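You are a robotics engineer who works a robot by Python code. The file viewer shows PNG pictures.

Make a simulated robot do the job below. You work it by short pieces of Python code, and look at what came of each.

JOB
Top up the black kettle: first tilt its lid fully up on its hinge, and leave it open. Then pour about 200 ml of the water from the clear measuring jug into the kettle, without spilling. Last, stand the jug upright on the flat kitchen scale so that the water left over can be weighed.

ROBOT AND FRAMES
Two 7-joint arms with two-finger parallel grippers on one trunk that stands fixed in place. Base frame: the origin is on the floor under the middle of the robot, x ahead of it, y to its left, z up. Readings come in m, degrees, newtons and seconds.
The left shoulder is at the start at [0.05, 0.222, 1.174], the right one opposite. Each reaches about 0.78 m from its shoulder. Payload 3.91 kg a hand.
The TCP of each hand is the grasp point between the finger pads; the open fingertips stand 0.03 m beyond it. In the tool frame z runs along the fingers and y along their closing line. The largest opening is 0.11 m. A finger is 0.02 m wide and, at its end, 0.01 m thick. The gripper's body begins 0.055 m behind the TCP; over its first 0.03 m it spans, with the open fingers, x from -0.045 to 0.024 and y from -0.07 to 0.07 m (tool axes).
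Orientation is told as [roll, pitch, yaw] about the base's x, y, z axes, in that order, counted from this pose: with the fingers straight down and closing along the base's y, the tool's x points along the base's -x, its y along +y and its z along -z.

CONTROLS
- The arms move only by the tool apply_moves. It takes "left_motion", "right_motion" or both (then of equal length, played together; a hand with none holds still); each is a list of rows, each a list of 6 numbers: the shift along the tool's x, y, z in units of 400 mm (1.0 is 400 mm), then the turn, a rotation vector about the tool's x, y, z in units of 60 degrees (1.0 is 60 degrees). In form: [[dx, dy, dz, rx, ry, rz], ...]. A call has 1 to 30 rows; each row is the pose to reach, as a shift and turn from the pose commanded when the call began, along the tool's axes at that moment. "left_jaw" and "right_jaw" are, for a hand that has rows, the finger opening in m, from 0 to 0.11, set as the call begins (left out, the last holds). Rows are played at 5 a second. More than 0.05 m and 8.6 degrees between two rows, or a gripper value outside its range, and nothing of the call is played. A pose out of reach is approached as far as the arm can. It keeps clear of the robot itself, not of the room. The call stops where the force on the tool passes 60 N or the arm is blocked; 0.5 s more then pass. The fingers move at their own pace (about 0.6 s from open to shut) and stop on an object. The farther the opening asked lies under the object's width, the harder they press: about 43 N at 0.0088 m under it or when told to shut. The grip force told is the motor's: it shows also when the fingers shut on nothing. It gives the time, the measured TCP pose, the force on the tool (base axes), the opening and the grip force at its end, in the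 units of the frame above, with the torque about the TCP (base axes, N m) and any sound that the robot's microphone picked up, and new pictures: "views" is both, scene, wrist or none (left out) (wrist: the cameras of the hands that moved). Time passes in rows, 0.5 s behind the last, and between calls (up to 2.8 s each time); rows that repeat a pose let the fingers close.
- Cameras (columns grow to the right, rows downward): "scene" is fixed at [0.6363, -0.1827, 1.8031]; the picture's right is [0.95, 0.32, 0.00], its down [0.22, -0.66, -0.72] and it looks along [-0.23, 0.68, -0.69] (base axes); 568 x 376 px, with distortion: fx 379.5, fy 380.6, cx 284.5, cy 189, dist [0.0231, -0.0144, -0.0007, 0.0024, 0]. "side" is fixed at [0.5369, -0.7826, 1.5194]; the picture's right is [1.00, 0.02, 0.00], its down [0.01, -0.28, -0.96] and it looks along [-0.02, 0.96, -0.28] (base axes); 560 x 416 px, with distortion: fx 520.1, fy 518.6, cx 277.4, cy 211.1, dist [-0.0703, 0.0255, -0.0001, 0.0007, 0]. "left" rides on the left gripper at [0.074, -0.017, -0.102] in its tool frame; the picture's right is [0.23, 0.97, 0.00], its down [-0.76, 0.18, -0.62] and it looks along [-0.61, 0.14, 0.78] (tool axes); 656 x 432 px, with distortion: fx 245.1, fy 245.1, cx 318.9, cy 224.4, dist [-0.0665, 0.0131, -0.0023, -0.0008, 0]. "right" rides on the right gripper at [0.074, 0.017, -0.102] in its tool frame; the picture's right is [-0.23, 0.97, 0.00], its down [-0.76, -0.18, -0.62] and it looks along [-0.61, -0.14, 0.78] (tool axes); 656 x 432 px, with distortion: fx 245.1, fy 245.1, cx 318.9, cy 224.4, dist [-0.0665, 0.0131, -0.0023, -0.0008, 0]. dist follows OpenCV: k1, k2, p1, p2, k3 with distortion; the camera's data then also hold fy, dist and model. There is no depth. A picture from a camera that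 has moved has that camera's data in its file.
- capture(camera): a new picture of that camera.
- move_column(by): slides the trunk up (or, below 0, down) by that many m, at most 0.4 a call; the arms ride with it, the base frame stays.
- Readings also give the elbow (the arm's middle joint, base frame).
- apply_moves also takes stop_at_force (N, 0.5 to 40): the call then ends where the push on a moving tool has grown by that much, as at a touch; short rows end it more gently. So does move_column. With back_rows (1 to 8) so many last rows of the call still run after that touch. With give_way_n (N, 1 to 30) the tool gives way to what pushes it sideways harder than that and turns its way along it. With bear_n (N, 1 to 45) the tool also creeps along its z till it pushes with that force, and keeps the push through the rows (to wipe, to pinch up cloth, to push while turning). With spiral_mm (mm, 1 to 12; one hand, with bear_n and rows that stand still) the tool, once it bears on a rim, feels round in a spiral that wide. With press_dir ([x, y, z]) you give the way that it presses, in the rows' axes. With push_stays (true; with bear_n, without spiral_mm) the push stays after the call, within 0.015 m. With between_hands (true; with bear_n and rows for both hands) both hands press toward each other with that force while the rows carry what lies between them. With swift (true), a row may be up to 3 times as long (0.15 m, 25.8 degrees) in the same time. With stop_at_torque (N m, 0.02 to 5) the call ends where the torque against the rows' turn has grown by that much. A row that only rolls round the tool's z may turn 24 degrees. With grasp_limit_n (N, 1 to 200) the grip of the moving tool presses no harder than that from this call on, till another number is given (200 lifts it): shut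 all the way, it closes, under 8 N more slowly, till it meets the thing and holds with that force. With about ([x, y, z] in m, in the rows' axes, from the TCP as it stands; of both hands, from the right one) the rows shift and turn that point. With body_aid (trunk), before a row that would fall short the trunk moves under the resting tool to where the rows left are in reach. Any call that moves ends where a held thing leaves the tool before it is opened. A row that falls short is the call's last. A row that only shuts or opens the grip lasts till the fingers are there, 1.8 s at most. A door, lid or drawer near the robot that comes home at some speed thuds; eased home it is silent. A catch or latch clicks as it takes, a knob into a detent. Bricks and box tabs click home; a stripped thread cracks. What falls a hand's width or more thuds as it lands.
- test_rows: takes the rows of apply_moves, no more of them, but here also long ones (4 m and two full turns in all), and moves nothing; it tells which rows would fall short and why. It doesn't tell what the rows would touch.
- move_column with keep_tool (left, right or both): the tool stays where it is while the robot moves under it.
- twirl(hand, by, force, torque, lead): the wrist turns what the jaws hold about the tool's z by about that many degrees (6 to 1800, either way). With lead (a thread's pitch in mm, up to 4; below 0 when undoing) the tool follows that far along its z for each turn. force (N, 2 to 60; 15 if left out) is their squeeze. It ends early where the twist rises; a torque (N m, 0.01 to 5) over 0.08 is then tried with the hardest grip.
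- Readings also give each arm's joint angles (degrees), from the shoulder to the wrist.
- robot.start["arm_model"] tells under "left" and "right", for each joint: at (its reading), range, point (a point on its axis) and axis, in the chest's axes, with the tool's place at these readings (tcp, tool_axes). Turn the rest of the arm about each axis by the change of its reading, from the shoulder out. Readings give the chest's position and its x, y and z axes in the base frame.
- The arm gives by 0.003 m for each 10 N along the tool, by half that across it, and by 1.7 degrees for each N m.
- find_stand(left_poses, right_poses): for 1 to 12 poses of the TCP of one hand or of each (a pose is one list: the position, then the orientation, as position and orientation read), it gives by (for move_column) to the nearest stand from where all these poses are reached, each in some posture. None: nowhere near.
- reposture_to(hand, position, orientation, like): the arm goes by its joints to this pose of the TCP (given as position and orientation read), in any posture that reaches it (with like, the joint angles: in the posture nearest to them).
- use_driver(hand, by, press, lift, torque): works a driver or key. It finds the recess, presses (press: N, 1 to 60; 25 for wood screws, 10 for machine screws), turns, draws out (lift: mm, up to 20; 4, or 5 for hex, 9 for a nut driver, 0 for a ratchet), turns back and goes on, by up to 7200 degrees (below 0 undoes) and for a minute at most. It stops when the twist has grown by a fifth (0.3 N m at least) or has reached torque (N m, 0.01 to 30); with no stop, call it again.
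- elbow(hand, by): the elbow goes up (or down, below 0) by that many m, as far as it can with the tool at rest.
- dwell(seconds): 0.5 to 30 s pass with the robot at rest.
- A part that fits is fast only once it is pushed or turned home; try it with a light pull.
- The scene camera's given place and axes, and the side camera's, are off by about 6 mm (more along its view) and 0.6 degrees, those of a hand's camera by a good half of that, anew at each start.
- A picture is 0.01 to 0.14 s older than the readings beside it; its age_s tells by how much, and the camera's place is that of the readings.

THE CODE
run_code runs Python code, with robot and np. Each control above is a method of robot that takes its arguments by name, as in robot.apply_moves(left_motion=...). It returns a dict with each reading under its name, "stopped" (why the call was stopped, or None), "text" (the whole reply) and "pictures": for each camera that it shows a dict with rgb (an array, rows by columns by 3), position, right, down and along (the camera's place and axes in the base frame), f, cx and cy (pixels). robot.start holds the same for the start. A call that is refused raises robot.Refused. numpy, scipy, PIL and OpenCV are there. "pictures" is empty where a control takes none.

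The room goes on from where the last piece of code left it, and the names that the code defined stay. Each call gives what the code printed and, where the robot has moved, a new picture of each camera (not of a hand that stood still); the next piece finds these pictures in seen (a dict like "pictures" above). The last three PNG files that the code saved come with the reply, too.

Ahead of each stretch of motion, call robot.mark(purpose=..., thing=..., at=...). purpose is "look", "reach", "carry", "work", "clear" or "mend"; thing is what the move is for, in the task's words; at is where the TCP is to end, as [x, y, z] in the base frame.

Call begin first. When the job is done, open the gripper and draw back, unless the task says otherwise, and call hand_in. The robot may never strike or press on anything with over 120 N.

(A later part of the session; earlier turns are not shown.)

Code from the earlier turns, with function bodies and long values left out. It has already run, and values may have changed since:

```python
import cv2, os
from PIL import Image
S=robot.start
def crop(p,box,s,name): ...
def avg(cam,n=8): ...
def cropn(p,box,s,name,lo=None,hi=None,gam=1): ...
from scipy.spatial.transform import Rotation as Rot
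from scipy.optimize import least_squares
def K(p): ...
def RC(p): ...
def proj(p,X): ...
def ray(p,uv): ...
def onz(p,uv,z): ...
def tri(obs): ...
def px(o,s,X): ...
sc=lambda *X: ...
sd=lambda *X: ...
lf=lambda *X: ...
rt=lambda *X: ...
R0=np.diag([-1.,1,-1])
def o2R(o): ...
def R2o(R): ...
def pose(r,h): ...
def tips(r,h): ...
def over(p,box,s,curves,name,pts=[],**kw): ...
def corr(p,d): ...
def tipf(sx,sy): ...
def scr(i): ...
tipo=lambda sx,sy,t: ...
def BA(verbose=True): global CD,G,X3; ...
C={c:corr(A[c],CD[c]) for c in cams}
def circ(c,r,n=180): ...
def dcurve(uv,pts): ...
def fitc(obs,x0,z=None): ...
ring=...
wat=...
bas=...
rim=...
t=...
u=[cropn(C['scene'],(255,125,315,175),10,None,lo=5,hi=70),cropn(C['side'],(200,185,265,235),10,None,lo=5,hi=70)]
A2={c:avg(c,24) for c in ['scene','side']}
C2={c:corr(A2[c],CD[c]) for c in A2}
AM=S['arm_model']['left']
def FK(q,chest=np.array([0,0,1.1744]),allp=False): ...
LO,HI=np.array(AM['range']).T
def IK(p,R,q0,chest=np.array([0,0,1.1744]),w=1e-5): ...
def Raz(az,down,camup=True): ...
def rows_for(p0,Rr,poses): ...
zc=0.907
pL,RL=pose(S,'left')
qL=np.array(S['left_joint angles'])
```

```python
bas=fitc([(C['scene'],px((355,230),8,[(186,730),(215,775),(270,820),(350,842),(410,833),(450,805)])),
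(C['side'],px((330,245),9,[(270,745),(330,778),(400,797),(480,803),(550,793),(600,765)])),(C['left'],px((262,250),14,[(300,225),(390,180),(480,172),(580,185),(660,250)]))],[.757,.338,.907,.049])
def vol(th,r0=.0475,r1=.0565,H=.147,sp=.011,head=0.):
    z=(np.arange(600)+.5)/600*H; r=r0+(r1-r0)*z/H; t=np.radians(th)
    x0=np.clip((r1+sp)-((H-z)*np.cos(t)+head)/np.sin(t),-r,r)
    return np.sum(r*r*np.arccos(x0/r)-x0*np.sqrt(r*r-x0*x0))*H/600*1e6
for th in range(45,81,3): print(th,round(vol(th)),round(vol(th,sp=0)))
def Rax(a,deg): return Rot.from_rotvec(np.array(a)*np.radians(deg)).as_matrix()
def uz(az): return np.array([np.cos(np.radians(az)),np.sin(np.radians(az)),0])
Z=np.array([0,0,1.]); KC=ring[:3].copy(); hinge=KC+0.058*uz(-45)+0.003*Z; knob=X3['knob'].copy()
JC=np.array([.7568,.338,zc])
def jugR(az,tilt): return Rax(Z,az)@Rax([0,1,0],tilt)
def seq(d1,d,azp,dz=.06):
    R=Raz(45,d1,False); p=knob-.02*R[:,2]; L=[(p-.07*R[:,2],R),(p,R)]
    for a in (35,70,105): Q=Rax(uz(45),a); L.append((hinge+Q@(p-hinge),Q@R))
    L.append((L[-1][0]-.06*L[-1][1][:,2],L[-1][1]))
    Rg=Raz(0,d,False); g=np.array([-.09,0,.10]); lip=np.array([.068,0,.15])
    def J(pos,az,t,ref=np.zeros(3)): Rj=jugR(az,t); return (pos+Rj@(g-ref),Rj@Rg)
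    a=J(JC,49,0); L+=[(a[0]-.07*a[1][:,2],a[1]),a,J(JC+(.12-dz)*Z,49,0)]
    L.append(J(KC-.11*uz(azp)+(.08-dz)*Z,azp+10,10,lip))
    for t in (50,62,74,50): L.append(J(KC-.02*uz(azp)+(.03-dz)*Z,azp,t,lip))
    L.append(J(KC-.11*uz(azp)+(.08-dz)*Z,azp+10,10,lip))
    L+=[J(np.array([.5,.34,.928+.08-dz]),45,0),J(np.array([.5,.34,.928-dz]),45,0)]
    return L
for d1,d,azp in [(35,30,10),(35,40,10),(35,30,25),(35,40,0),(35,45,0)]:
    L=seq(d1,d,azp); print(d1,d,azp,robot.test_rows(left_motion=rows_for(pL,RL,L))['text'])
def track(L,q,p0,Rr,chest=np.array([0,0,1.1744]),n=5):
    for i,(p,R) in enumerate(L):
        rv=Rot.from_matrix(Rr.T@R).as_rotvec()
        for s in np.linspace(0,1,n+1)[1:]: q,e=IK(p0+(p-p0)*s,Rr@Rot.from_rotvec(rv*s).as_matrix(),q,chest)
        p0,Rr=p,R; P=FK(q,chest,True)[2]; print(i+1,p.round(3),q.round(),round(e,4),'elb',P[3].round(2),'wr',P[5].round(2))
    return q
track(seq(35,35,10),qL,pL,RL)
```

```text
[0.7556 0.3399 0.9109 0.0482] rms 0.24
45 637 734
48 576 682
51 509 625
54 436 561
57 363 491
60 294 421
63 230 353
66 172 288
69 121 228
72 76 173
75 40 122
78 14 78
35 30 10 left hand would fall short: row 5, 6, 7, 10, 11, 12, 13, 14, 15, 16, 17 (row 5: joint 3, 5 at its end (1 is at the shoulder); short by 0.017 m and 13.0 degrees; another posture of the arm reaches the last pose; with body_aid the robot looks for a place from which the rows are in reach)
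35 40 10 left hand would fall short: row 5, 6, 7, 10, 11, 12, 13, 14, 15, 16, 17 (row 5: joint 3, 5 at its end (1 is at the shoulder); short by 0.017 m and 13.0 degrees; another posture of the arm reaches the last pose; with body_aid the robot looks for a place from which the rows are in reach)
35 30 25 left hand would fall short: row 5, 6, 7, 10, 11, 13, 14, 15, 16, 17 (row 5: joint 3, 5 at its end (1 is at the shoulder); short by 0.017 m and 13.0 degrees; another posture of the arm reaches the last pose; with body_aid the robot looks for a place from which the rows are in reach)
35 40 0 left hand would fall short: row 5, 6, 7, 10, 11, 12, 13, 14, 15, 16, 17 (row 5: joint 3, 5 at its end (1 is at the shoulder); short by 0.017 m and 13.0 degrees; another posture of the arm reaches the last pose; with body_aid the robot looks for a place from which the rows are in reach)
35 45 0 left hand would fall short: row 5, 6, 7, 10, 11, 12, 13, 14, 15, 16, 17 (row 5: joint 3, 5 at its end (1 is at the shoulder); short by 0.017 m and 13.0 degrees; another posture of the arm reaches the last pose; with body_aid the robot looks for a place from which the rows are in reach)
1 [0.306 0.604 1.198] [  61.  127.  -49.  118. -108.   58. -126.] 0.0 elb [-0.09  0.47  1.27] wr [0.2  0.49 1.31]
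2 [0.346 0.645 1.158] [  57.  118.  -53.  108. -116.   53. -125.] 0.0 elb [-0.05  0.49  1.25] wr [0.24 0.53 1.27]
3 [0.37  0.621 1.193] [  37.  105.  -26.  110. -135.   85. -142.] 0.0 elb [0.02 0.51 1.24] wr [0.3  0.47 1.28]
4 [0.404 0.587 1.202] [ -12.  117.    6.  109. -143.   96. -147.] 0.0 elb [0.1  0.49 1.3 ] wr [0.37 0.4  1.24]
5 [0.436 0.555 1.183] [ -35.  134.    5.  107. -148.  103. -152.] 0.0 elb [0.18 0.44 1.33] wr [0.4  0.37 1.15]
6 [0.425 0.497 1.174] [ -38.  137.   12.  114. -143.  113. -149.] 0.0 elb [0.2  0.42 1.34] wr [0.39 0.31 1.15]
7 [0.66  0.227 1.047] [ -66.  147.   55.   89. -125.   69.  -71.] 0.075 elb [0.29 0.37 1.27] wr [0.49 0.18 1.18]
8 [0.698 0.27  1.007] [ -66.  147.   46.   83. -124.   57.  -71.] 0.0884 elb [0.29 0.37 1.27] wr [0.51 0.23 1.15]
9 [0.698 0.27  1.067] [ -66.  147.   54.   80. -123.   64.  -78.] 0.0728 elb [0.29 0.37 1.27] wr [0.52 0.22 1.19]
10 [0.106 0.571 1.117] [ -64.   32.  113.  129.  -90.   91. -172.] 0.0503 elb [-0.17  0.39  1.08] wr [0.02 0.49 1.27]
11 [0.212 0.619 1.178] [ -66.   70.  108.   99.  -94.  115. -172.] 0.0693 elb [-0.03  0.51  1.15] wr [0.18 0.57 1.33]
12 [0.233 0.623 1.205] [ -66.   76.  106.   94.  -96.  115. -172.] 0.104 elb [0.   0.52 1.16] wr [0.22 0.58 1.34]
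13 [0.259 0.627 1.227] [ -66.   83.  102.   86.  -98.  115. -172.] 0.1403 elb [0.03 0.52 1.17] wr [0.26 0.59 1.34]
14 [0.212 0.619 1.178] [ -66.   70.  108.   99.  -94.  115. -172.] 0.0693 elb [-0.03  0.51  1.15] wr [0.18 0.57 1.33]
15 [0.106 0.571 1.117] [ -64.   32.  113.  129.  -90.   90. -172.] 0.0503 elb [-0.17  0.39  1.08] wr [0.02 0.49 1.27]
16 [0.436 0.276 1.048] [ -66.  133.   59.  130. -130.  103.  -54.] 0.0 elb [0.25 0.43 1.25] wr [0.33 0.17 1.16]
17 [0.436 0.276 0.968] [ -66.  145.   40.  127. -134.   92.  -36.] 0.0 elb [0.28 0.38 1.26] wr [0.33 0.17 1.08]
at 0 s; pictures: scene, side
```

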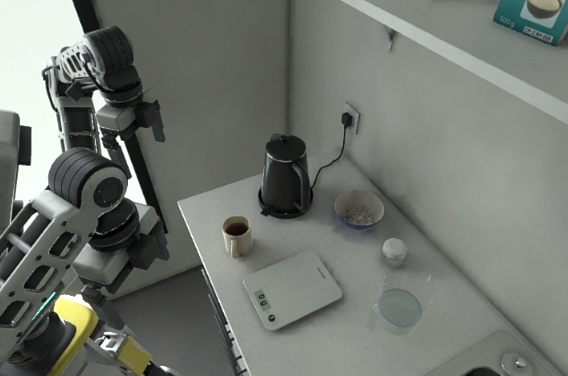

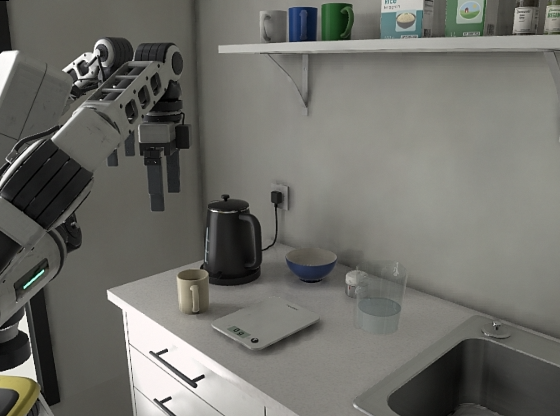

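```python
def axes0():
    R=np.eye(3); o=[]
    for i in range(7):
        a=np.array(AM['axis'][i]); a/=np.linalg.norm(a); o.append(R@a); R=R@Rax(a,-AM['at'][i])
    return np.round(o,2)
AX=axes0(); print(AX)
UE=np.array([.02,0,-.2976]); EW=np.array([-.02,0,-.2881])
q4s=np.linspace(8,150,600); d4=np.array([np.linalg.norm(UE+Rax(AX[3],a)@EW) for a in q4s])
wrap=lambda a:(a+180)%360-180
def allIK(p,R,cz=1.1744,sw=np.arange(-180,180,5.)):
    Sh=np.array([.05,.2222,cz]); W=p-.19*R[:,2]-Sh; D=np.linalg.norm(W)
    if D>d4[0]: return []
    q4=np.interp(-D,-d4,q4s); R4=Rax(AX[3],q4); w0=(UE+R4@EW); w0/=np.linalg.norm(w0); e0=np.cross(w0,[0,-1,0]); 
    if e0@(UE-(UE@w0)*w0)<0: e0=-e0
    w=W/D; dn=-Z+w*w[2]; dn/=np.linalg.norm(dn); lf_=np.cross(w,dn); out=[]
    e=np.cos(np.radians(sw))[:,None]*dn+np.sin(np.radians(sw))[:,None]*lf_
    Rs=np.stack([np.tile(w,(len(sw),1)),e,np.cross(w,e)],2)@np.c_[w0,e0,np.cross(w0,e0)].T
    a=Rot.from_matrix(Rs).as_euler('YXZ',degrees=True)*[AX[0][1],AX[1][0],AX[2][2]]
    Rw=np.transpose(Rs@R4,(0,2,1))@R@R0.T
    k=0 if abs(AX[5][0])>.5 else 1
    b=Rot.from_matrix(Rw).as_euler('ZXZ' if k==0 else 'ZYZ',degrees=True)*[AX[4][2],AX[5][k],AX[6][2]]
    for i,s in enumerate(sw):
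        for ia,aa in enumerate((a[i],wrap(np.array([a[i,0]+180,180-a[i,1],a[i,2]+180])))):
            for bb in (b[i],wrap(np.array([b[i,0]+180,-b[i,1],b[i,2]+180]))):
                q=np.r_[aa,q4,bb]; m=min((q-LO).min(),(HI-q).min())
                if m>-.5: out.append((ia,int(bb[1]>0),s,m,q))
    return out
def show(L,cz=1.1744):
    for i,(p,R) in enumerate(L):
        o=allIK(p,R,cz); print(i+1,p.round(3))
        for br in [(0,0),(0,1),(1,0),(1,1)]:
            u=[x for x in o if x[:2]==br and -40<=x[2]<=175]
            if not u: continue
            grp=np.split(np.arange(len(u)),np.where(np.diff([x[2] for x in u])>6)[0]+1)
            for g in grp:
                b=max([u[j] for j in g],key=lambda x:x[3]); print('    ',br,'sw',u[g[0]][2],u[g[-1]][2],'best',b[2],round(b[3]),b[4].round())
L=seq(35,35,10)
o=allIK(*L[1]); print(FK(o[0][4])[0],L[1][0])
show([(pL,RL)]); show(L)
```

```text
[[ 0. -1.  0.]
 [ 1.  0. -0.]
 [ 0.  0.  1.]
 [-0. -1.  0.]
 [ 0.  0.  1.]
 [-0. -1.  0.]
 [ 0.  0.  1.]]
[0.3463 0.6447 1.158 ] [0.3464 0.6448 1.158 ]
1 [0.19  0.284 1.352]
     (1, 0) sw 120.0 120.0 best 120.0 1 [  27.  146.   19.  102.  159. -114.   25.]
     (1, 1) sw 120.0 120.0 best 120.0 1 [  27.  146.   19.  102.  -21.  114. -155.]
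1 [0.306 0.604 1.198]
     (0, 0) sw 15.0 60.0 best 50.0 21 [-39.  68.  84. 118.  53. -94.  35.]
     (0, 1) sw 15.0 60.0 best 50.0 21 [ -39.   68.   84.  118. -127.   94. -145.]
     (1, 0) sw 40.0 130.0 best 60.0 26 [118. 112. -80. 118.  58. -87.  40.]
     (1, 1) sw 40.0 130.0 best 60.0 26 [ 118.  112.  -80.  118. -122.   87. -140.]
2 [0.346 0.645 1.158]
     (0, 0) sw -40.0 65.0 best 55.0 31 [-35.  69.  70. 108.  48. -82.  33.]
     (0, 1) sw -40.0 -35.0 best -40.0 4 [ 61.  22.  55. 108. 160. 103. 141.]
     (0, 1) sw 20.0 65.0 best 55.0 25 [ -35.   69.   70.  108. -132.   82. -147.]
     (1, 0) sw 45.0 150.0 best 60.0 36 [ 134.  110. -102.  108.   50.  -79.   36.]
     (1, 1) sw 45.0 150.0 best 75.0 36 [  99.  110.  -78.  108. -124.   69. -136.]
3 [0.37  0.621 1.193]
     (0, 0) sw -40.0 70.0 best -40.0 31 [ 65.   8.  46. 110. -45. -84. -61.]
     (0, 0) sw 175.0 175.0 best 175.0 1 [169.  16. 140. 110.  68. -26.  82.]
     (0, 1) sw -40.0 5.0 best -40.0 29 [ 65.   8.  46. 110. 135.  84. 119.]
     (0, 1) sw 50.0 70.0 best 70.0 16 [ -33.   84.   59.  110. -148.   96. -156.]
     (0, 1) sw 175.0 175.0 best 175.0 1 [ 169.   16.  140.  110. -112.   26.  -98.]
     (1, 0) sw 65.0 150.0 best 100.0 34 [ 29. 111. -23. 110.  48. -80.  42.]
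     (1, 1) sw 65.0 150.0 best 105.0 33 [  25.  114.  -22.  110. -129.   77. -135.]
4 [0.404 0.587 1.202]
     (0, 0) sw -40.0 95.0 best -10.0 35 [ 46.  14.  26. 109. -52. -79. -61.]
     (0, 1) sw -40.0 45.0 best -10.0 35 [ 46.  14.  26. 109. 128.  79. 119.]
     (0, 1) sw 90.0 95.0 best 90.0 3 [ 134.   81. -126.  109. -161.  106. -166.]
     (1, 0) sw 90.0 150.0 best 125.0 22 [-11. 125.  -0. 109.  42. -91.  39.]
     (1, 1) sw 90.0 150.0 best 125.0 22 [ -11.  125.   -0.  109. -138.   91. -141.]
5 [0.436 0.555 1.183]
     (0, 0) sw -40.0 110.0 best 5.0 37 [ 31.  17.  16. 107. -65. -66. -65.]
     (0, 1) sw -40.0 80.0 best 5.0 37 [ 31.  17.  16. 107. 115.  66. 115.]
     (1, 0) sw 105.0 155.0 best 140.0 12 [ -34.  134.    5.  107.   32. -103.   28.]
     (1, 1) sw 120.0 155.0 best 140.0 12 [ -34.  134.    5.  107. -148.  103. -152.]
6 [0.425 0.497 1.174]
     (0, 0) sw -40.0 65.0 best 0.0 30 [ 29.   7.  13. 114. -74. -68. -67.]
     (0, 1) sw -40.0 65.0 best 0.0 30 [ 29.   7.  13. 114. 106.  68. 113.]
     (1, 0) sw 135.0 150.0 best 145.0 5 [ -37.  142.    8.  114.   42. -110.   35.]
     (1, 1) sw 135.0 150.0 best 145.0 5 [ -37.  142.    8.  114. -138.  110. -145.]
7 [0.66  0.227 1.047]
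     (0, 0) sw -25.0 145.0 best 115.0 31 [ 101.   15. -116.   63.   55.  -83.  103.]
     (0, 1) sw -25.0 35.0 best 10.0 18 [  57.   -5.  -15.   63.  142.   91. -126.]
     (0, 1) sw 70.0 145.0 best 115.0 31 [ 101.   15. -116.   63. -125.   83.  -77.]
8 [0.698 0.27  1.007]
     (0, 0) sw -40.0 145.0 best 100.0 38 [  88.   15. -101.   47.   41.  -76.   92.]
     (0, 1) sw -40.0 30.0 best 10.0 20 [  61.   -2.  -13.   47.  144.   78. -122.]
     (0, 1) sw 75.0 145.0 best 110.0 33 [  92.   14. -111.   47. -131.   74.  -85.]
9 [0.698 0.27  1.067]
     (0, 0) sw -40.0 145.0 best 110.0 36 [  98.   15. -111.   49.   53.  -77.   91.]
     (0, 1) sw -40.0 30.0 best 10.0 19 [  67.   -3.  -12.   49.  145.   83. -127.]
     (0, 1) sw 70.0 145.0 best 110.0 36 [  98.   15. -111.   49. -127.   77.  -89.]
10 [0.106 0.571 1.117]
     (0, 0) sw 20.0 50.0 best 35.0 14 [ -48.   32.  112.  122.   90. -101.  -13.]
     (0, 1) sw 20.0 50.0 best 25.0 5 [-39.  36. 112. 122. -95. 110. 167.]
     (1, 0) sw 20.0 30.0 best 25.0 3 [ 141.  144.  -68.  122.   85. -110.  -13.]
     (1, 1) sw 20.0 30.0 best 25.0 3 [141. 144. -68. 122. -95. 110. 167.]
11 [0.212 0.619 1.178]
     (1, 0) sw 75.0 145.0 best 105.0 20 [ 39. 127. -40.  84. 119. -94. -18.]
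     (1, 1) sw 75.0 145.0 best 115.0 14 [ 33. 132. -42.  84. -54.  88. 158.]
12 [0.233 0.623 1.205]
     (0, 1) sw 175.0 175.0 best 175.0 2 [168.  28. 123.  70. -10.  85. 131.]
     (1, 0) sw 95.0 160.0 best 125.0 15 [ 12. 132. -30.  70. 129. -99. -25.]
     (1, 1) sw 95.0 160.0 best 125.0 15 [ 12. 132. -30.  70. -51.  99. 155.]
13 [0.259 0.627 1.227]
     (0, 0) sw 160.0 175.0 best 170.0 6 [ 159.   36.  137.   50.  158. -104.  -44.]
     (0, 1) sw 160.0 175.0 best 175.0 12 [157.  34. 134.  50. -18. 103. 134.]
     (1, 0) sw 130.0 175.0 best 155.0 8 [ -16.  139.  -32.   50.  146. -107.  -38.]
     (1, 1) sw 130.0 175.0 best 155.0 8 [-16. 139. -32.  50. -34. 107. 142.]
14 [0.212 0.619 1.178]
     (1, 0) sw 75.0 145.0 best 105.0 20 [ 39. 127. -40.  84. 119. -94. -18.]
     (1, 1) sw 75.0 145.0 best 115.0 14 [ 33. 132. -42.  84. -54.  88. 158.]
15 [0.106 0.571 1.117]
     (0, 0) sw 20.0 50.0 best 35.0 14 [ -48.   32.  112.  122.   90. -101.  -13.]
     (0, 1) sw 20.0 50.0 best 25.0 5 [-39.  36. 112. 122. -95. 110. 167.]
     (1, 0) sw 20.0 30.0 best 25.0 3 [ 141.  144.  -68.  122.   85. -110.  -13.]
     (1, 1) sw 20.0 30.0 best 25.0 3 [141. 144. -68. 122. -95. 110. 167.]
16 [0.436 0.276 1.048]
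     (0, 0) sw -20.0 10.0 best -5.0 10 [  22.   -9.   -8.  130.  -49. -105.   20.]
     (0, 0) sw 95.0 135.0 best 115.0 14 [ 119.   45. -127.  130.   52. -100.  129.]
     (0, 1) sw -20.0 10.0 best -5.0 10 [  22.   -9.   -8.  130.  131.  105. -160.]
     (0, 1) sw 95.0 135.0 best 115.0 14 [ 119.   45. -127.  130. -128.  100.  -51.]
     (1, 0) sw 110.0 130.0 best 120.0 9 [-56. 138.  48. 130.  55. -96. 132.]
     (1, 1) sw 110.0 130.0 best 120.0 9 [ -56.  138.   48.  130. -125.   96.  -48.]
17 [0.436 0.276 0.968]
     (0, 0) sw -20.0 45.0 best 0.0 17 [  9.  -2. -11. 127. -43. -96.  36.]
     (0, 0) sw 75.0 135.0 best 115.0 16 [ 105.   42. -130.  127.   41.  -99.  136.]
     (0, 1) sw -20.0 40.0 best 0.0 17 [   9.   -2.  -11.  127.  137.   96. -144.]
     (0, 1) sw 80.0 135.0 best 115.0 16 [ 105.   42. -130.  127. -139.   99.  -44.]
at 0 s; pictures: none, as the robot has not moved
```

```python
def dense(L,dp=.03,da=6):
    out=[L[0]]
    for (p0,Ra),(p,R) in zip(L[:-1],L[1:]):
        rv=Rot.from_matrix(Ra.T@R).as_rotvec(); n=int(np.ceil(max(np.linalg.norm(p-p0)/dp,np.degrees(np.linalg.norm(rv))/da,1e-9)))
        out+=[(p0+(p-p0)*s,Ra@Rot.from_rotvec(rv*s).as_matrix()) for s in np.linspace(0,1,n+1)[1:]]
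    return out
def DP(L,cz=1.1744,q0=None,step=22,swmin=-25):
    prev=None; hist=[]
    for p,R in L:
        o=allIK(p,R,cz,np.arange(swmin,185,5.))
        if not o: return None,len(hist)
        Q=np.array([x[4] for x in o]); m=np.array([x[3] for x in o]); sw=np.array([x[2] for x in o]); c=np.exp(-m/6)*300
        if prev is None: v=c+(0 if q0 is None else np.where(np.abs(Q-q0).max(1)<step,0,1e9)); bk=None
        else:
            dq=Q[:,None]-prev[0][None]; M=prev[1][None]+np.where(np.abs(dq).max(2)<step,(dq**2).sum(2)*.01,1e9); bk=M.argmin(1); v=M.min(1)+c
        if v.min()>1e8: return None,len(hist)
        prev=(Q,v); hist.append((Q,m,sw,bk))
    i=v.argmin(); path=[]
    for Q,m,sw,bk in hist[::-1]:
        path.append(np.r_[Q[i],sw[i],m[i]]); i=bk[i] if bk is not None else 0
    return np.array(path[::-1]),v.min()
def jseq(d,azp,cu,dz=.06):
    Rg=Raz(0,d,cu); g=np.array([-.09,0,.10]); lip=np.array([.068,0,.15])
    def J(pos,az,t,ref=np.zeros(3)): Rj=jugR(az,t); return (pos+Rj@(g-ref),Rj@Rg)
    L=[J(JC,49,0),J(JC+(.15-dz)*Z,49,0),J(KC-.10*uz(azp)+(.07-dz)*Z,azp,25,lip)]
    for t in (52,62,72): L.append(J(KC-.02*uz(azp)+(.03-dz)*Z,azp,t,lip))
    return L
import time; t0=time.time()
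for cu in (False,True):
  for d in (0,10,20,30,40):
    s=''
    for azp in (10,25,35,45):
        D=dense(jseq(d,azp,cu)); P,c=DP(D)
        s+=(f' | az{azp} fail {c}/{len(D)}' if P is None else f' | az{azp} m={P[:,8].min():.0f} c={c:.0f} sw {P[0,7]:.0f}>{P[-1,7]:.0f} j6 {P[-1,5]:.0f}')
    print(cu,d,s)
print(time.time()-t0)
```

```text
False 0  | az10 fail 16/36 | az25 fail 14/34 | az35 fail 14/33 | az45 fail 15/32
False 10  | az10 m=1 c=2303 sw 110>110 j6 -94 | az25 fail 15/34 | az35 fail 15/33 | az45 fail 15/32
False 20  | az10 m=5 c=1308 sw 110>125 j6 -98 | az25 fail 17/34 | az35 fail 16/33 | az45 fail 16/32
False 30  | az10 m=9 c=884 sw 110>140 j6 -103 | az25 m=4 c=1459 sw 110>135 j6 -105 | az35 m=0 c=2151 sw 110>135 j6 -104 | az45 fail 19/32
False 40  | az10 m=7 c=698 sw 110>155 j6 -108 | az25 m=4 c=1276 sw 110>160 j6 -109 | az35 m=4 c=1323 sw 110>155 j6 -111 | az45 fail 17/32
True 0  | az10 fail 16/36 | az25 fail 14/34 | az35 fail 14/33 | az45 fail 15/32
True 10  | az10 m=1 c=2651 sw 125>110 j6 94 | az25 fail 15/34 | az35 fail 15/33 | az45 fail 15/32
True 20  | az10 m=5 c=1362 sw 120>125 j6 98 | az25 fail 17/34 | az35 fail 16/33 | az45 fail 16/32
True 30  | az10 m=9 c=888 sw 115>140 j6 103 | az25 m=4 c=1463 sw 115>135 j6 105 | az35 m=0 c=2155 sw 115>135 j6 104 | az45 fail 19/32
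True 40  | az10 m=7 c=698 sw 110>155 j6 108 | az25 m=4 c=1276 sw 110>160 j6 109 | az35 m=4 c=1323 sw 110>155 j6 111 | az45 fail 17/32
2.2477035522460938
at 0 s; pictures: none, as the robot has not moved
```

```python
for d,azp,cu in [(30,10,False),(30,10,True)]:
    D=dense(jseq(d,azp,cu)); P,c=DP(D)
    for (p,R),q in list(zip(D,P))[::2]: J_=FK(q[:7],allp=True)[2]; print(p.round(2),q.round(),J_[3].round(2),J_[5].round(2))
    print()
for d,azp in [(0,45),(0,25),(10,35),(20,25)]:
    print('=====',d,azp); show(jseq(d,azp,True)[2:])
```

```text
[0.7  0.27 1.01] [  91.   14. -112.   49.   43.  -75.   99.  110.   35.] [0.34 0.28 1.17] [0.59 0.15 1.1 ]
[0.7  0.27 1.07] [  97.   16. -111.   51.   46.  -78.   95.  110.   36.] [0.34 0.28 1.21] [0.59 0.15 1.16]
[0.67 0.28 1.1 ] [ 104.   23. -111.   65.   49.  -81.   94.  110.   34.] [0.32 0.32 1.23] [0.56 0.16 1.2 ]
[0.62 0.31 1.1 ] [ 110.   36. -115.   85.   50.  -83.   97.  110.   32.] [0.29 0.38 1.25] [0.51 0.2  1.21]
[0.57 0.34 1.11] [ 108.   50. -106.  100.   46.  -87.   91.  100.   28.] [0.25 0.44 1.23] [0.45 0.24 1.22]
[0.52 0.37 1.11] [ 83.  63. -71. 112.  39. -97.  76.  80.  18.] [0.2  0.48 1.16] [0.4  0.28 1.23]
[0.47 0.4  1.12] [  58.   70.  -39.  122.   41. -100.   65.   70.   15.] [0.16 0.5  1.13] [0.35 0.31 1.24]
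[0.42 0.43 1.12] [ 29.  88. -11. 129.  55. -88.  65.  80.  15.] [0.07 0.52 1.17] [0.3  0.35 1.25]
[0.36 0.46 1.13] [ 55. 111. -42. 133.  69. -68.  60.  95.  11.] [-0.02  0.5   1.24] [0.25 0.39 1.26]
[0.31 0.49 1.13] [ 81. 120. -62. 133.  78. -69.  41.  85.  11.] [-0.08  0.49  1.2 ] [0.2  0.43 1.27]
[0.26 0.51 1.14] [101. 127. -71. 130.  86. -78.  22.  70.  14.] [-0.11  0.47  1.15] [0.15 0.47 1.28]
[0.21 0.54 1.14] [122. 130. -75. 124.  88. -96.   6.  50.  17.] [-0.1   0.46  1.09] [0.1  0.51 1.29]
[0.16 0.57 1.15] [ 121.  134.  -68.  116.   93. -102.   -7.   45.   13.] [-0.12  0.45  1.08] [0.05 0.54 1.3 ]
[0.11 0.6  1.15] [ 115.  136.  -63.  106.   97. -106.  -20.   45.    9.] [-0.14  0.44  1.1 ] [0.   0.58 1.31]
[0.15 0.61 1.16] [ 88. 131. -58. 100. 105. -97. -17.  70.  16.] [-0.13  0.46  1.19] [0.07 0.59 1.34]
[0.19 0.62 1.18] [ 60. 127. -47.  91. 112. -94. -16.  90.  20.] [-0.09  0.47  1.27] [0.15 0.61 1.36]
[0.22 0.62 1.19] [ 30. 128. -34.  79. 122. -95. -20. 110.  19.] [-0.02  0.46  1.33] [0.21 0.62 1.38]
[0.24 0.62 1.21] [  6. 133. -29.  66. 133. -99. -27. 130.  14.] [0.05 0.45 1.37] [0.27 0.63 1.4 ]

[0.7  0.27 1.01] [  93.   14. -117.   49. -133.   73.  101.  115.   30.] [0.34 0.27 1.18] [0.59 0.15 1.1 ]
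[0.7  0.27 1.07] [  99.   15. -116.   51. -129.   76.   96.  115.   31.] [0.34 0.28 1.21] [0.59 0.15 1.16]
[0.67 0.28 1.1 ] [ 104.   23. -111.   65. -131.   81.   94.  110.   33.] [0.32 0.32 1.23] [0.56 0.16 1.2 ]
[0.62 0.31 1.1 ] [ 110.   36. -115.   85. -130.   83.   97.  110.   32.] [0.29 0.38 1.25] [0.51 0.2  1.21]
[0.57 0.34 1.11] [ 108.   50. -106.  100. -134.   87.   91.  100.   28.] [0.25 0.44 1.23] [0.45 0.24 1.22]
[0.52 0.37 1.11] [  83.   63.  -71.  112. -141.   97.   76.   80.   18.] [0.2  0.48 1.16] [0.4  0.28 1.23]
[0.47 0.4  1.12] [  58.   70.  -39.  122. -139.  100.   65.   70.   15.] [0.16 0.5  1.13] [0.35 0.31 1.24]
[0.42 0.43 1.12] [  29.   88.  -11.  129. -125.   88.   65.   80.   15.] [0.07 0.52 1.17] [0.3  0.35 1.25]
[0.36 0.46 1.13] [  55.  111.  -42.  133. -111.   68.   60.   95.   11.] [-0.02  0.5   1.24] [0.25 0.39 1.26]
[0.31 0.49 1.13] [  81.  120.  -62.  133. -102.   69.   41.   85.   11.] [-0.08  0.49  1.2 ] [0.2  0.43 1.27]
[0.26 0.51 1.14] [101. 127. -71. 130. -94.  78.  22.  70.  14.] [-0.11  0.47  1.15] [0.15 0.47 1.28]
[0.21 0.54 1.14] [122. 130. -75. 124. -92.  96.   6.  50.  17.] [-0.1   0.46  1.09] [0.1  0.51 1.29]
[0.16 0.57 1.15] [121. 134. -68. 116. -87. 102.  -7.  45.  13.] [-0.12  0.45  1.08] [0.05 0.54 1.3 ]
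[0.11 0.6  1.15] [115. 136. -63. 106. -83. 106. -20.  45.   9.] [-0.14  0.44  1.1 ] [0.   0.58 1.31]
[0.15 0.61 1.16] [ 88. 131. -58. 100. -75.  97. -17.  70.  16.] [-0.13  0.46  1.19] [0.07 0.59 1.34]
[0.19 0.62 1.18] [ 60. 127. -47.  91. -68.  94. -16.  90.  20.] [-0.09  0.47  1.27] [0.15 0.61 1.36]
[0.22 0.62 1.19] [ 30. 128. -34.  79. -58.  95. -20. 110.  19.] [-0.02  0.46  1.33] [0.21 0.62 1.38]
[0.24 0.62 1.21] [  6. 133. -29.  66. -47.  99. -27. 130.  14.] [0.05 0.45 1.37] [0.27 0.63 1.4 ]

===== 0 45
1 [0.182 0.46  1.15 ]
2 [0.258 0.536 1.182]
     (0, 0) sw 50.0 55.0 best 55.0 6 [ -60.   69.  106.  125.   73. -109. -134.]
     (0, 1) sw 50.0 55.0 best 55.0 6 [ -60.   69.  106.  125. -107.  109.   46.]
     (1, 0) sw 50.0 115.0 best 75.0 19 [  83.  119.  -50.  125.   83.  -92. -130.]
     (1, 1) sw 50.0 115.0 best 75.0 19 [ 83. 119. -50. 125. -97.  92.  50.]
3 [0.271 0.549 1.205]
     (1, 0) sw 60.0 125.0 best 90.0 24 [  54.  123.  -31.  111.   98.  -88. -136.]
     (1, 1) sw 60.0 125.0 best 90.0 24 [ 54. 123. -31. 111. -82.  88.  44.]
4 [0.287 0.564 1.223]
     (1, 0) sw 70.0 130.0 best 100.0 22 [  34.  125.  -20.   95.  110.  -90. -144.]
     (1, 1) sw 70.0 130.0 best 100.0 22 [ 34. 125. -20.  95. -70.  90.  36.]
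===== 0 25
1 [0.13  0.535 1.15 ]
     (0, 0) sw 0.0 0.0 best 0.0 0 [ -13.   35.  112.  136.   79. -114.  172.]
     (0, 0) sw 55.0 55.0 best 55.0 0 [-64.  15. 111. 136. 100. -62. 172.]
     (0, 1) sw 0.0 55.0 best 10.0 8 [-23.  31. 113. 136. -97. 105.  -7.]
     (1, 0) sw 0.0 0.0 best 0.0 0 [ 167.  145.  -68.  136.   79. -114.  172.]
     (1, 1) sw 0.0 5.0 best 0.0 1 [ 167.  145.  -68.  136. -101.  114.   -8.]
2 [0.227 0.58  1.182]
     (0, 0) sw 35.0 50.0 best 45.0 4 [ -56.   61.  108.  114.   82. -104. -168.]
     (0, 1) sw 35.0 50.0 best 45.0 10 [-56.  61. 108. 114. -98. 104.  12.]
     (1, 0) sw 35.0 95.0 best 60.0 5 [ 102.  124.  -62.  114.   90.  -91. -167.]
     (1, 1) sw 35.0 110.0 best 60.0 23 [102. 124. -62. 114. -90.  91.  13.]
3 [0.244 0.588 1.205]
     (0, 0) sw 45.0 45.0 best 45.0 0 [ -58.   73.  111.  102.   81. -115. -167.]
     (0, 1) sw 45.0 45.0 best 45.0 0 [-58.  73. 111. 102. -99. 115.  13.]
     (1, 0) sw 45.0 95.0 best 60.0 6 [  92.  113.  -51.  102.   91. -103. -166.]
     (1, 1) sw 45.0 120.0 best 80.0 24 [ 68. 123. -42. 102. -77.  88.  12.]
4 [0.264 0.597 1.223]
     (1, 0) sw 60.0 90.0 best 65.0 4 [  63.  106.  -25.   88.   93. -111. -168.]
     (1, 0) sw 130.0 135.0 best 130.0 0 [ 22. 144. -40.  88. 141. -71. 172.]
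     (1, 1) sw 60.0 135.0 best 95.0 23 [ 41. 124. -28.  88. -66.  90.   7.]
===== 10 35
1 [0.153 0.495 1.15 ]
2 [0.241 0.557 1.182]
     (0, 0) sw 50.0 50.0 best 50.0 1 [ -59.   70.  108.  114.   81. -114. -150.]
     (0, 1) sw 50.0 50.0 best 50.0 1 [-59.  70. 108. 114. -99. 114.  30.]
     (1, 0) sw 50.0 120.0 best 80.0 22 [  74.  124.  -46.  114.   97.  -89. -150.]
     (1, 1) sw 50.0 120.0 best 80.0 23 [ 74. 124. -46. 114. -83.  89.  30.]
3 [0.256 0.567 1.205]
     (1, 0) sw 65.0 130.0 best 85.0 18 [  55.  119.  -31.  100.  104.  -97. -153.]
     (1, 1) sw 65.0 130.0 best 90.0 22 [ 51. 123. -31. 100. -73.  93.  26.]
4 [0.274 0.58  1.223]
     (1, 0) sw 75.0 125.0 best 95.0 12 [  30.  120.  -15.   84.  112. -102. -160.]
     (1, 1) sw 75.0 140.0 best 105.0 20 [ 26. 126. -20.  84. -61.  95.  17.]
===== 20 25
1 [0.13  0.535 1.15 ]
     (0, 1) sw 25.0 50.0 best 35.0 12 [-51.  37. 116. 130. -89. 103.   5.]
     (1, 1) sw 25.0 45.0 best 30.0 6 [134. 141. -65. 130. -91. 108.   5.]
2 [0.227 0.58  1.182]
     (1, 0) sw 60.0 95.0 best 65.0 6 [  87.  113.  -51.  101.   94. -108. -166.]
     (1, 1) sw 60.0 125.0 best 85.0 22 [ 64. 124. -43. 101. -74.  93.  11.]
3 [0.244 0.588 1.205]
     (1, 0) sw 75.0 90.0 best 80.0 3 [  51.  113.  -26.   88.  104. -109. -169.]
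     (1, 0) sw 135.0 135.0 best 135.0 2 [ 19. 145. -41.  88. 143. -77. 170.]
     (1, 1) sw 75.0 135.0 best 100.0 19 [ 38. 125. -29.  88. -63.  96.   6.]
4 [0.264 0.597 1.223]
     (0, 1) sw 175.0 175.0 best 175.0 1 [169.  24. 126.  72.  -5.  84. -32.]
     (1, 0) sw 130.0 150.0 best 140.0 4 [  5. 141. -34.  72. 145. -91. 168.]
     (1, 1) sw 90.0 150.0 best 120.0 16 [ 12. 131. -22.  72. -50.  99.  -4.]
at 0 s; pictures: none, as the robot has not moved
```

```python
print(robot.capture(camera='scene')['text'])
def sseq(d,azp,cu=True,dz=.06,azs=110,side=-90):
    Rg=Raz(side,d,cu); g=np.array([-.0925,0,.095])-.012*Rg[:,2]; lip=np.array([.068,0,.15])
    def J(pos,az,t,ref=np.zeros(3)): Rj=jugR(az,t); return (pos+Rj@(g-ref)-dz*Z,Rj@Rg)
    a=J(JC,49,0)
    L=[(a[0]-.06*a[1][:,2],a[1]),a,J(JC+.10*Z,49,0),J(np.array([.42,.42,1.06]),49,0),J(KC-.09*uz(azp)+.09*Z,azp,10,lip)]
    for t in (52,62,72): L.append(J(KC-.02*uz(azp)+.03*Z,azp,t,lip))
    return L
for d in (0,10,20,30,45):
    s=''
    for azp in (10,20,30,40,50):
        D=dense(sseq(d,azp)); P,c=DP(D)
        s+=(f' | az{azp} fail {c}/{len(D)}' if P is None else f' | az{azp} m={P[:,8].min():.0f} c={c:.0f} sw {P[0,7]:.0f}>{P[-1,7]:.0f} j6 {P[-1,5]:.0f}')
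    print(d,s)
show(sseq(10,35))
```

```text
taken
0  | az10 fail 27/43 | az20 fail 28/41 | az30 m=1 c=1984 sw 90>85 j6 114 | az40 m=15 c=361 sw 25>55 j6 99 | az50 m=21 c=132 sw 25>40 j6 88
10  | az10 fail 28/43 | az20 fail 29/42 | az30 fail 31/41 | az40 m=5 c=913 sw 20>60 j6 110 | az50 m=18 c=213 sw 20>50 j6 97
20  | az10 fail 28/42 | az20 fail 29/41 | az30 fail 32/40 | az40 fail 36/38 | az50 m=8 c=504 sw 35>60 j6 107
30  | az10 fail 29/44 | az20 fail 30/42 | az30 fail 33/42 | az40 fail 34/39 | az50 fail 37/38
45  | az10 fail 30/42 | az20 fail 31/41 | az30 fail 32/40 | az40 fail 32/38 | az50 fail 33/37
1 [0.643 0.315 0.955]
     (0, 0) sw -40.0 80.0 best 35.0 55 [ 37.  33. -11.  57. 107. -52. 103.]
     (0, 0) sw 105.0 140.0 best 120.0 25 [  82.   49. -119.   57. -139.  -41.   51.]
     (0, 1) sw -40.0 140.0 best 35.0 55 [ 37.  33. -11.  57. -73.  52. -77.]
2 [0.687 0.276 0.944]
     (0, 0) sw -40.0 75.0 best 5.0 39 [ 47.  16.   9.  41.  83. -59.  96.]
     (0, 0) sw 105.0 145.0 best 120.0 25 [  78.   37. -117.   41. -139.  -42.   56.]
     (0, 1) sw -40.0 145.0 best 5.0 39 [ 47.  16.   9.  41. -97.  59. -84.]
3 [0.687 0.276 1.044]
     (0, 0) sw -40.0 85.0 best 35.0 54 [ 51.  31. -19.  56. 100. -50. 117.]
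     (0, 0) sw 105.0 135.0 best 120.0 22 [  95.   43. -125.   56. -141.  -35.   63.]
     (0, 1) sw -40.0 135.0 best 35.0 54 [ 51.  31. -19.  56. -80.  50. -63.]
4 [0.35  0.358 1.097]
     (0, 0) sw -10.0 80.0 best 10.0 19 [  4.  23.  54. 125.  96. -95. 144.]
     (0, 0) sw 170.0 175.0 best 175.0 8 [ 162.   34.  128.  125. -104.  -79.   19.]
     (0, 1) sw -10.0 80.0 best 10.0 19 [  4.  23.  54. 125. -84.  95. -36.]
     (0, 1) sw 170.0 175.0 best 175.0 8 [ 162.   34.  128.  125.   76.   79. -161.]
     (1, 0) sw 30.0 90.0 best 70.0 19 [ 128.  126. -120.  125.  134.  -45.  121.]
     (1, 0) sw 115.0 175.0 best 125.0 19 [  37.  122.  -68.  125. -143.  -41.   47.]
     (1, 1) sw 30.0 175.0 best 70.0 19 [ 128.  126. -120.  125.  -46.   45.  -59.]
5 [0.152 0.509 1.124]
     (0, 0) sw 45.0 65.0 best 60.0 7 [ -58.   45.   87.   90.  152. -108.  117.]
     (0, 1) sw 45.0 65.0 best 60.0 7 [-58.  45.  87.  90. -28. 108. -63.]
     (1, 0) sw 45.0 80.0 best 65.0 9 [ 117.  135.  -93.   90.  155. -106.  114.]
     (1, 0) sw 140.0 175.0 best 155.0 9 [  26.  132.  -92.   90. -155. -106.   50.]
     (1, 1) sw 45.0 175.0 best 130.0 14 [  52.  133.  -93.   90.   11.  100. -112.]
6 [0.231 0.564 1.183]
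     (0, 0) sw 55.0 65.0 best 65.0 2 [ -60.   70.   85.   63.  160. -113.  157.]
     (0, 1) sw 55.0 65.0 best 65.0 2 [-60.  70.  85.  63. -20. 113. -23.]
     (1, 0) sw 55.0 70.0 best 65.0 2 [ 120.  110.  -95.   63.  160. -113.  157.]
     (1, 0) sw 120.0 135.0 best 125.0 2 [  37.  116.  -70.   63. -161. -113.  123.]
     (1, 1) sw 55.0 135.0 best 95.0 5 [ 75. 111. -79.  63.  -1. 110. -40.]
7 [0.246 0.575 1.206]
     (0, 0) sw 65.0 65.0 best 65.0 0 [ -62.   76.   87.   56.  162. -115.  168.]
     (0, 1) sw 65.0 65.0 best 65.0 0 [-62.  76.  87.  56. -18. 115. -12.]
     (1, 0) sw 65.0 65.0 best 65.0 0 [ 118.  104.  -93.   56.  162. -115.  168.]
     (1, 0) sw 115.0 115.0 best 115.0 0 [  40.  111.  -62.   56. -164. -115.  142.]
     (1, 1) sw 65.0 115.0 best 90.0 1 [ 74. 106. -72.  56.  -1. 114. -25.]
8 [0.264 0.587 1.225]
at 0 s; pictures: none, as the robot has not moved
```

```python
def lidseq(az,d1,cu=False,amax=115):
    R=Raz(az,d1,cu); p=knob-.02*R[:,2]; L=[(p-.07*R[:,2],R),(p,R)]
    for a in (20,40,60,80,90,100,110,120): Q=Rax(uz(45),a); L.append((hinge+Q@(p-hinge),Q@R))
    return L
for az,d1 in [(45,25),(30,30),(15,30),(15,45),(0,35),(0,50),(-20,45),(-20,60),(-45,60),(-45,45),(-45,80)]:
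    L=lidseq(az,d1); P,c=DP(dense([(pL,RL)]+L[:-1]),q0=qL)
    print(az,d1,robot.test_rows(left_motion=rows_for(pL,RL,L))['text'][:150], 'DP',(c if P is None else (P[5:,8].min().round(),P[-1].round())))
```

```text
45 25 every row is in reach DP (np.float64(10.0), array([ -28.,  136.,   -4.,  114., -154.,   95., -152.,  145.,   10.]))
30 30 every row is in reach DP (np.float64(7.0), array([ -28.,  140.,    1.,  107., -134.,   91., -164.,  145.,    7.]))
15 30 left hand would fall short: row 1, 2, 3, 4, 5, 6, 7, 8, 9, 10 (row 1: joint 7 at its end (1 is at the shoulder); short by 0.109 m and 16.0 degrees; an DP 11
15 45 left hand would fall short: row 1, 2, 3, 4, 5, 6, 7, 8, 9, 10 (row 1: joint 7 at its end (1 is at the shoulder); short by 0.095 m and 11.0 degrees; an DP 11
0 35 left hand would fall short: row 1, 2, 3, 4, 5, 6, 7, 8, 9, 10 (row 1: joint 6, 7 at its end (1 is at the shoulder); short by 0.176 m and 23.0 degrees; DP 9
0 50 left hand would fall short: row 1, 2, 3, 4, 5, 6, 7, 8, 9, 10 (row 1: joint 6, 7 at its end (1 is at the shoulder); short by 0.18 m and 17.0 degrees;  DP 8
-20 45 left hand would fall short: row 1, 2, 3, 4, 5, 6, 7, 8, 9, 10 (row 1: joint 6, 7 at its end (1 is at the shoulder); short by 0.257 m and 29.0 degrees; DP 7
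-20 60 left hand would fall short: row 1, 2, 3, 4, 5, 6, 7, 8, 9, 10 (row 1: joint 6, 7 at its end (1 is at the shoulder); short by 0.269 m and 23.0 degrees; DP 6
-45 60 left hand would fall short: row 1, 2, 3, 4, 5, 6, 7, 8, 9, 10 (row 1: joint 6, 7 at its end (1 is at the shoulder); short by 0.33 m and 40.0 degrees;  DP 4
-45 45 left hand would fall short: row 1, 2, 3, 4, 5, 6, 7, 8, 9, 10 (row 1: joint 6, 7 at its end (1 is at the shoulder); short by 0.326 m and 45.0 degrees; DP 5
-45 80 left hand would fall short: row 1, 2, 3, 4, 5, 6, 7, 8, 9, 10 (row 1: joint 6, 7 at its end (1 is at the shoulder); short by 0.332 m and 36.0 degrees; DP 4
at 0 s; pictures: scene, side
```

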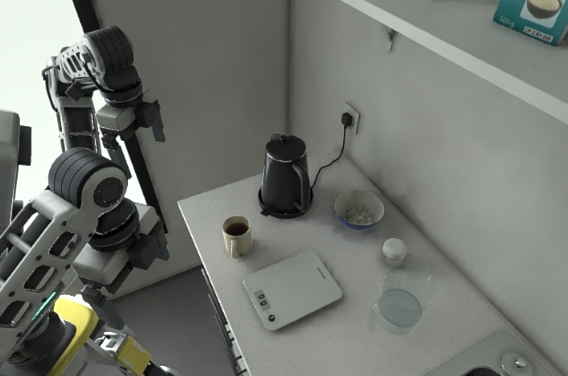

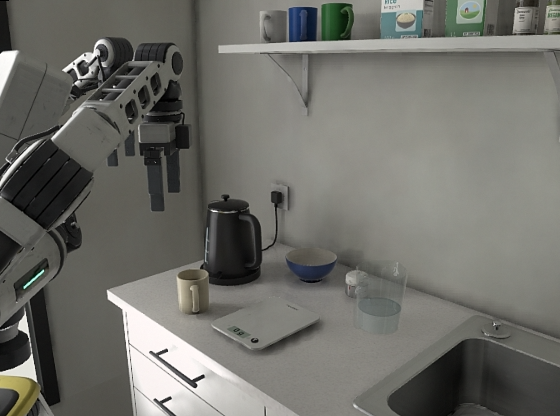

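```python
def full(az1,d1,d,azp,cu=False,dz=.06,amax=100,pre=25):
    R=Raz(az1,d1,cu); p=knob-.02*R[:,2]; L=[(p-.07*R[:,2],R),(p,R)]
    if cu: L=[((pL+L[0][0])/2,Rax(Z,-80)@RL)]+L
    for a in (35,70,amax): Q=Rax(uz(45),a); L.append((hinge+Q@(p-hinge),Q@R))
    L.append((L[-1][0]-.04*L[-1][1][:,2],L[-1][1]))
    n=len(L)
    Rg=Raz(0,d,cu); g=np.array([-.09,0,.10]); lip=np.array([.068,0,.15])
    def J(pos,az,t,ref=np.zeros(3)): Rj=jugR(az,t); return (pos+Rj@(g-ref),Rj@Rg)
    a=J(JC,49,0); L+=[(a[0]-.07*a[1][:,2],a[1]),a,J(JC+(.15-dz)*Z,49,0)]
    L.append(J(KC-.10*uz(azp)+(.08-dz)*Z,azp,pre,lip))
    for t in (50,62,74,50): L.append(J(KC-.02*uz(azp)+(.03-dz)*Z,azp,t,lip))
    L.append(J(KC-.10*uz(azp)+(.08-dz)*Z,azp,pre,lip))
    L+=[J(np.array([.5,.34,.928+.15-dz]),30,0),J(np.array([.5,.34,.928-dz]),35,0)]
    return L,n
for args in [(45,25,30,10),(45,25,35,0),(30,30,30,10),(45,25,20,10),(45,25,30,-10),(45,25,30,10,True),(15,30,30,10,True),(0,35,30,10,True)]:
    L,n=full(*args)
    try: print(args,n,robot.test_rows(left_motion=rows_for(pL,RL,L))['text'][:170])
    except robot.Refused as e: print(args,e)
```

```text
(45, 25, 30, 10) 6 left hand would fall short: row 7, 8, 9, 10, 11, 12, 13, 14, 15, 16, 17 (row 7: joint 1, 2 at its end (1 is at the shoulder); short by 0.152 m and 39.0 degrees; another p
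(45, 25, 35, 0) 6 left hand would fall short: row 7, 8, 9, 10, 11, 12, 13, 14, 15, 16, 17 (row 7: joint 1, 2 at its end (1 is at the shoulder); short by 0.151 m and 39.0 degrees; another p
(30, 30, 30, 10) 6 left hand would fall short: row 7, 8, 9, 10, 11, 12, 13, 14, 15, 16, 17 (row 7: joint 1, 2 at its end (1 is at the shoulder); short by 0.145 m and 38.0 degrees; another p
(45, 25, 20, 10) 6 left hand would fall short: row 7, 8, 9, 10, 11, 12, 13, 14, 15, 16, 17 (row 7: joint 1, 2 at its end (1 is at the shoulder); short by 0.158 m and 40.0 degrees; another p
(45, 25, 30, -10) 6 left hand would fall short: row 7, 8, 9, 10, 11, 12, 13, 14, 15, 16, 17 (row 7: joint 1, 2 at its end (1 is at the shoulder); short by 0.152 m and 39.0 degrees; another p
(45, 25, 30, 10, True) 7 left hand would fall short: row 1, 2, 3, 4, 5, 6, 7, 8, 9, 10, 11, 12, 13, 14, 15, 16, 17, 18 (row 1: joint 6, 7 at its end (1 is at the shoulder); short by 0.145 m and 6
(15, 30, 30, 10, True) 7 left hand would fall short: row 1, 2, 3, 4, 8, 9, 10, 11, 12, 13, 14, 15, 16, 17, 18 (row 1: joint 6, 7 at its end (1 is at the shoulder); short by 0.158 m and 64.0 degre
(0, 35, 30, 10, True) 7 left hand would fall short: row 1, 2, 8, 9, 10, 11, 12, 13, 14, 15, 16, 17, 18 (row 1: joint 6, 7 at its end (1 is at the shoulder); short by 0.166 m and 64.0 degrees; an
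at 0 s; pictures: scene, side
```

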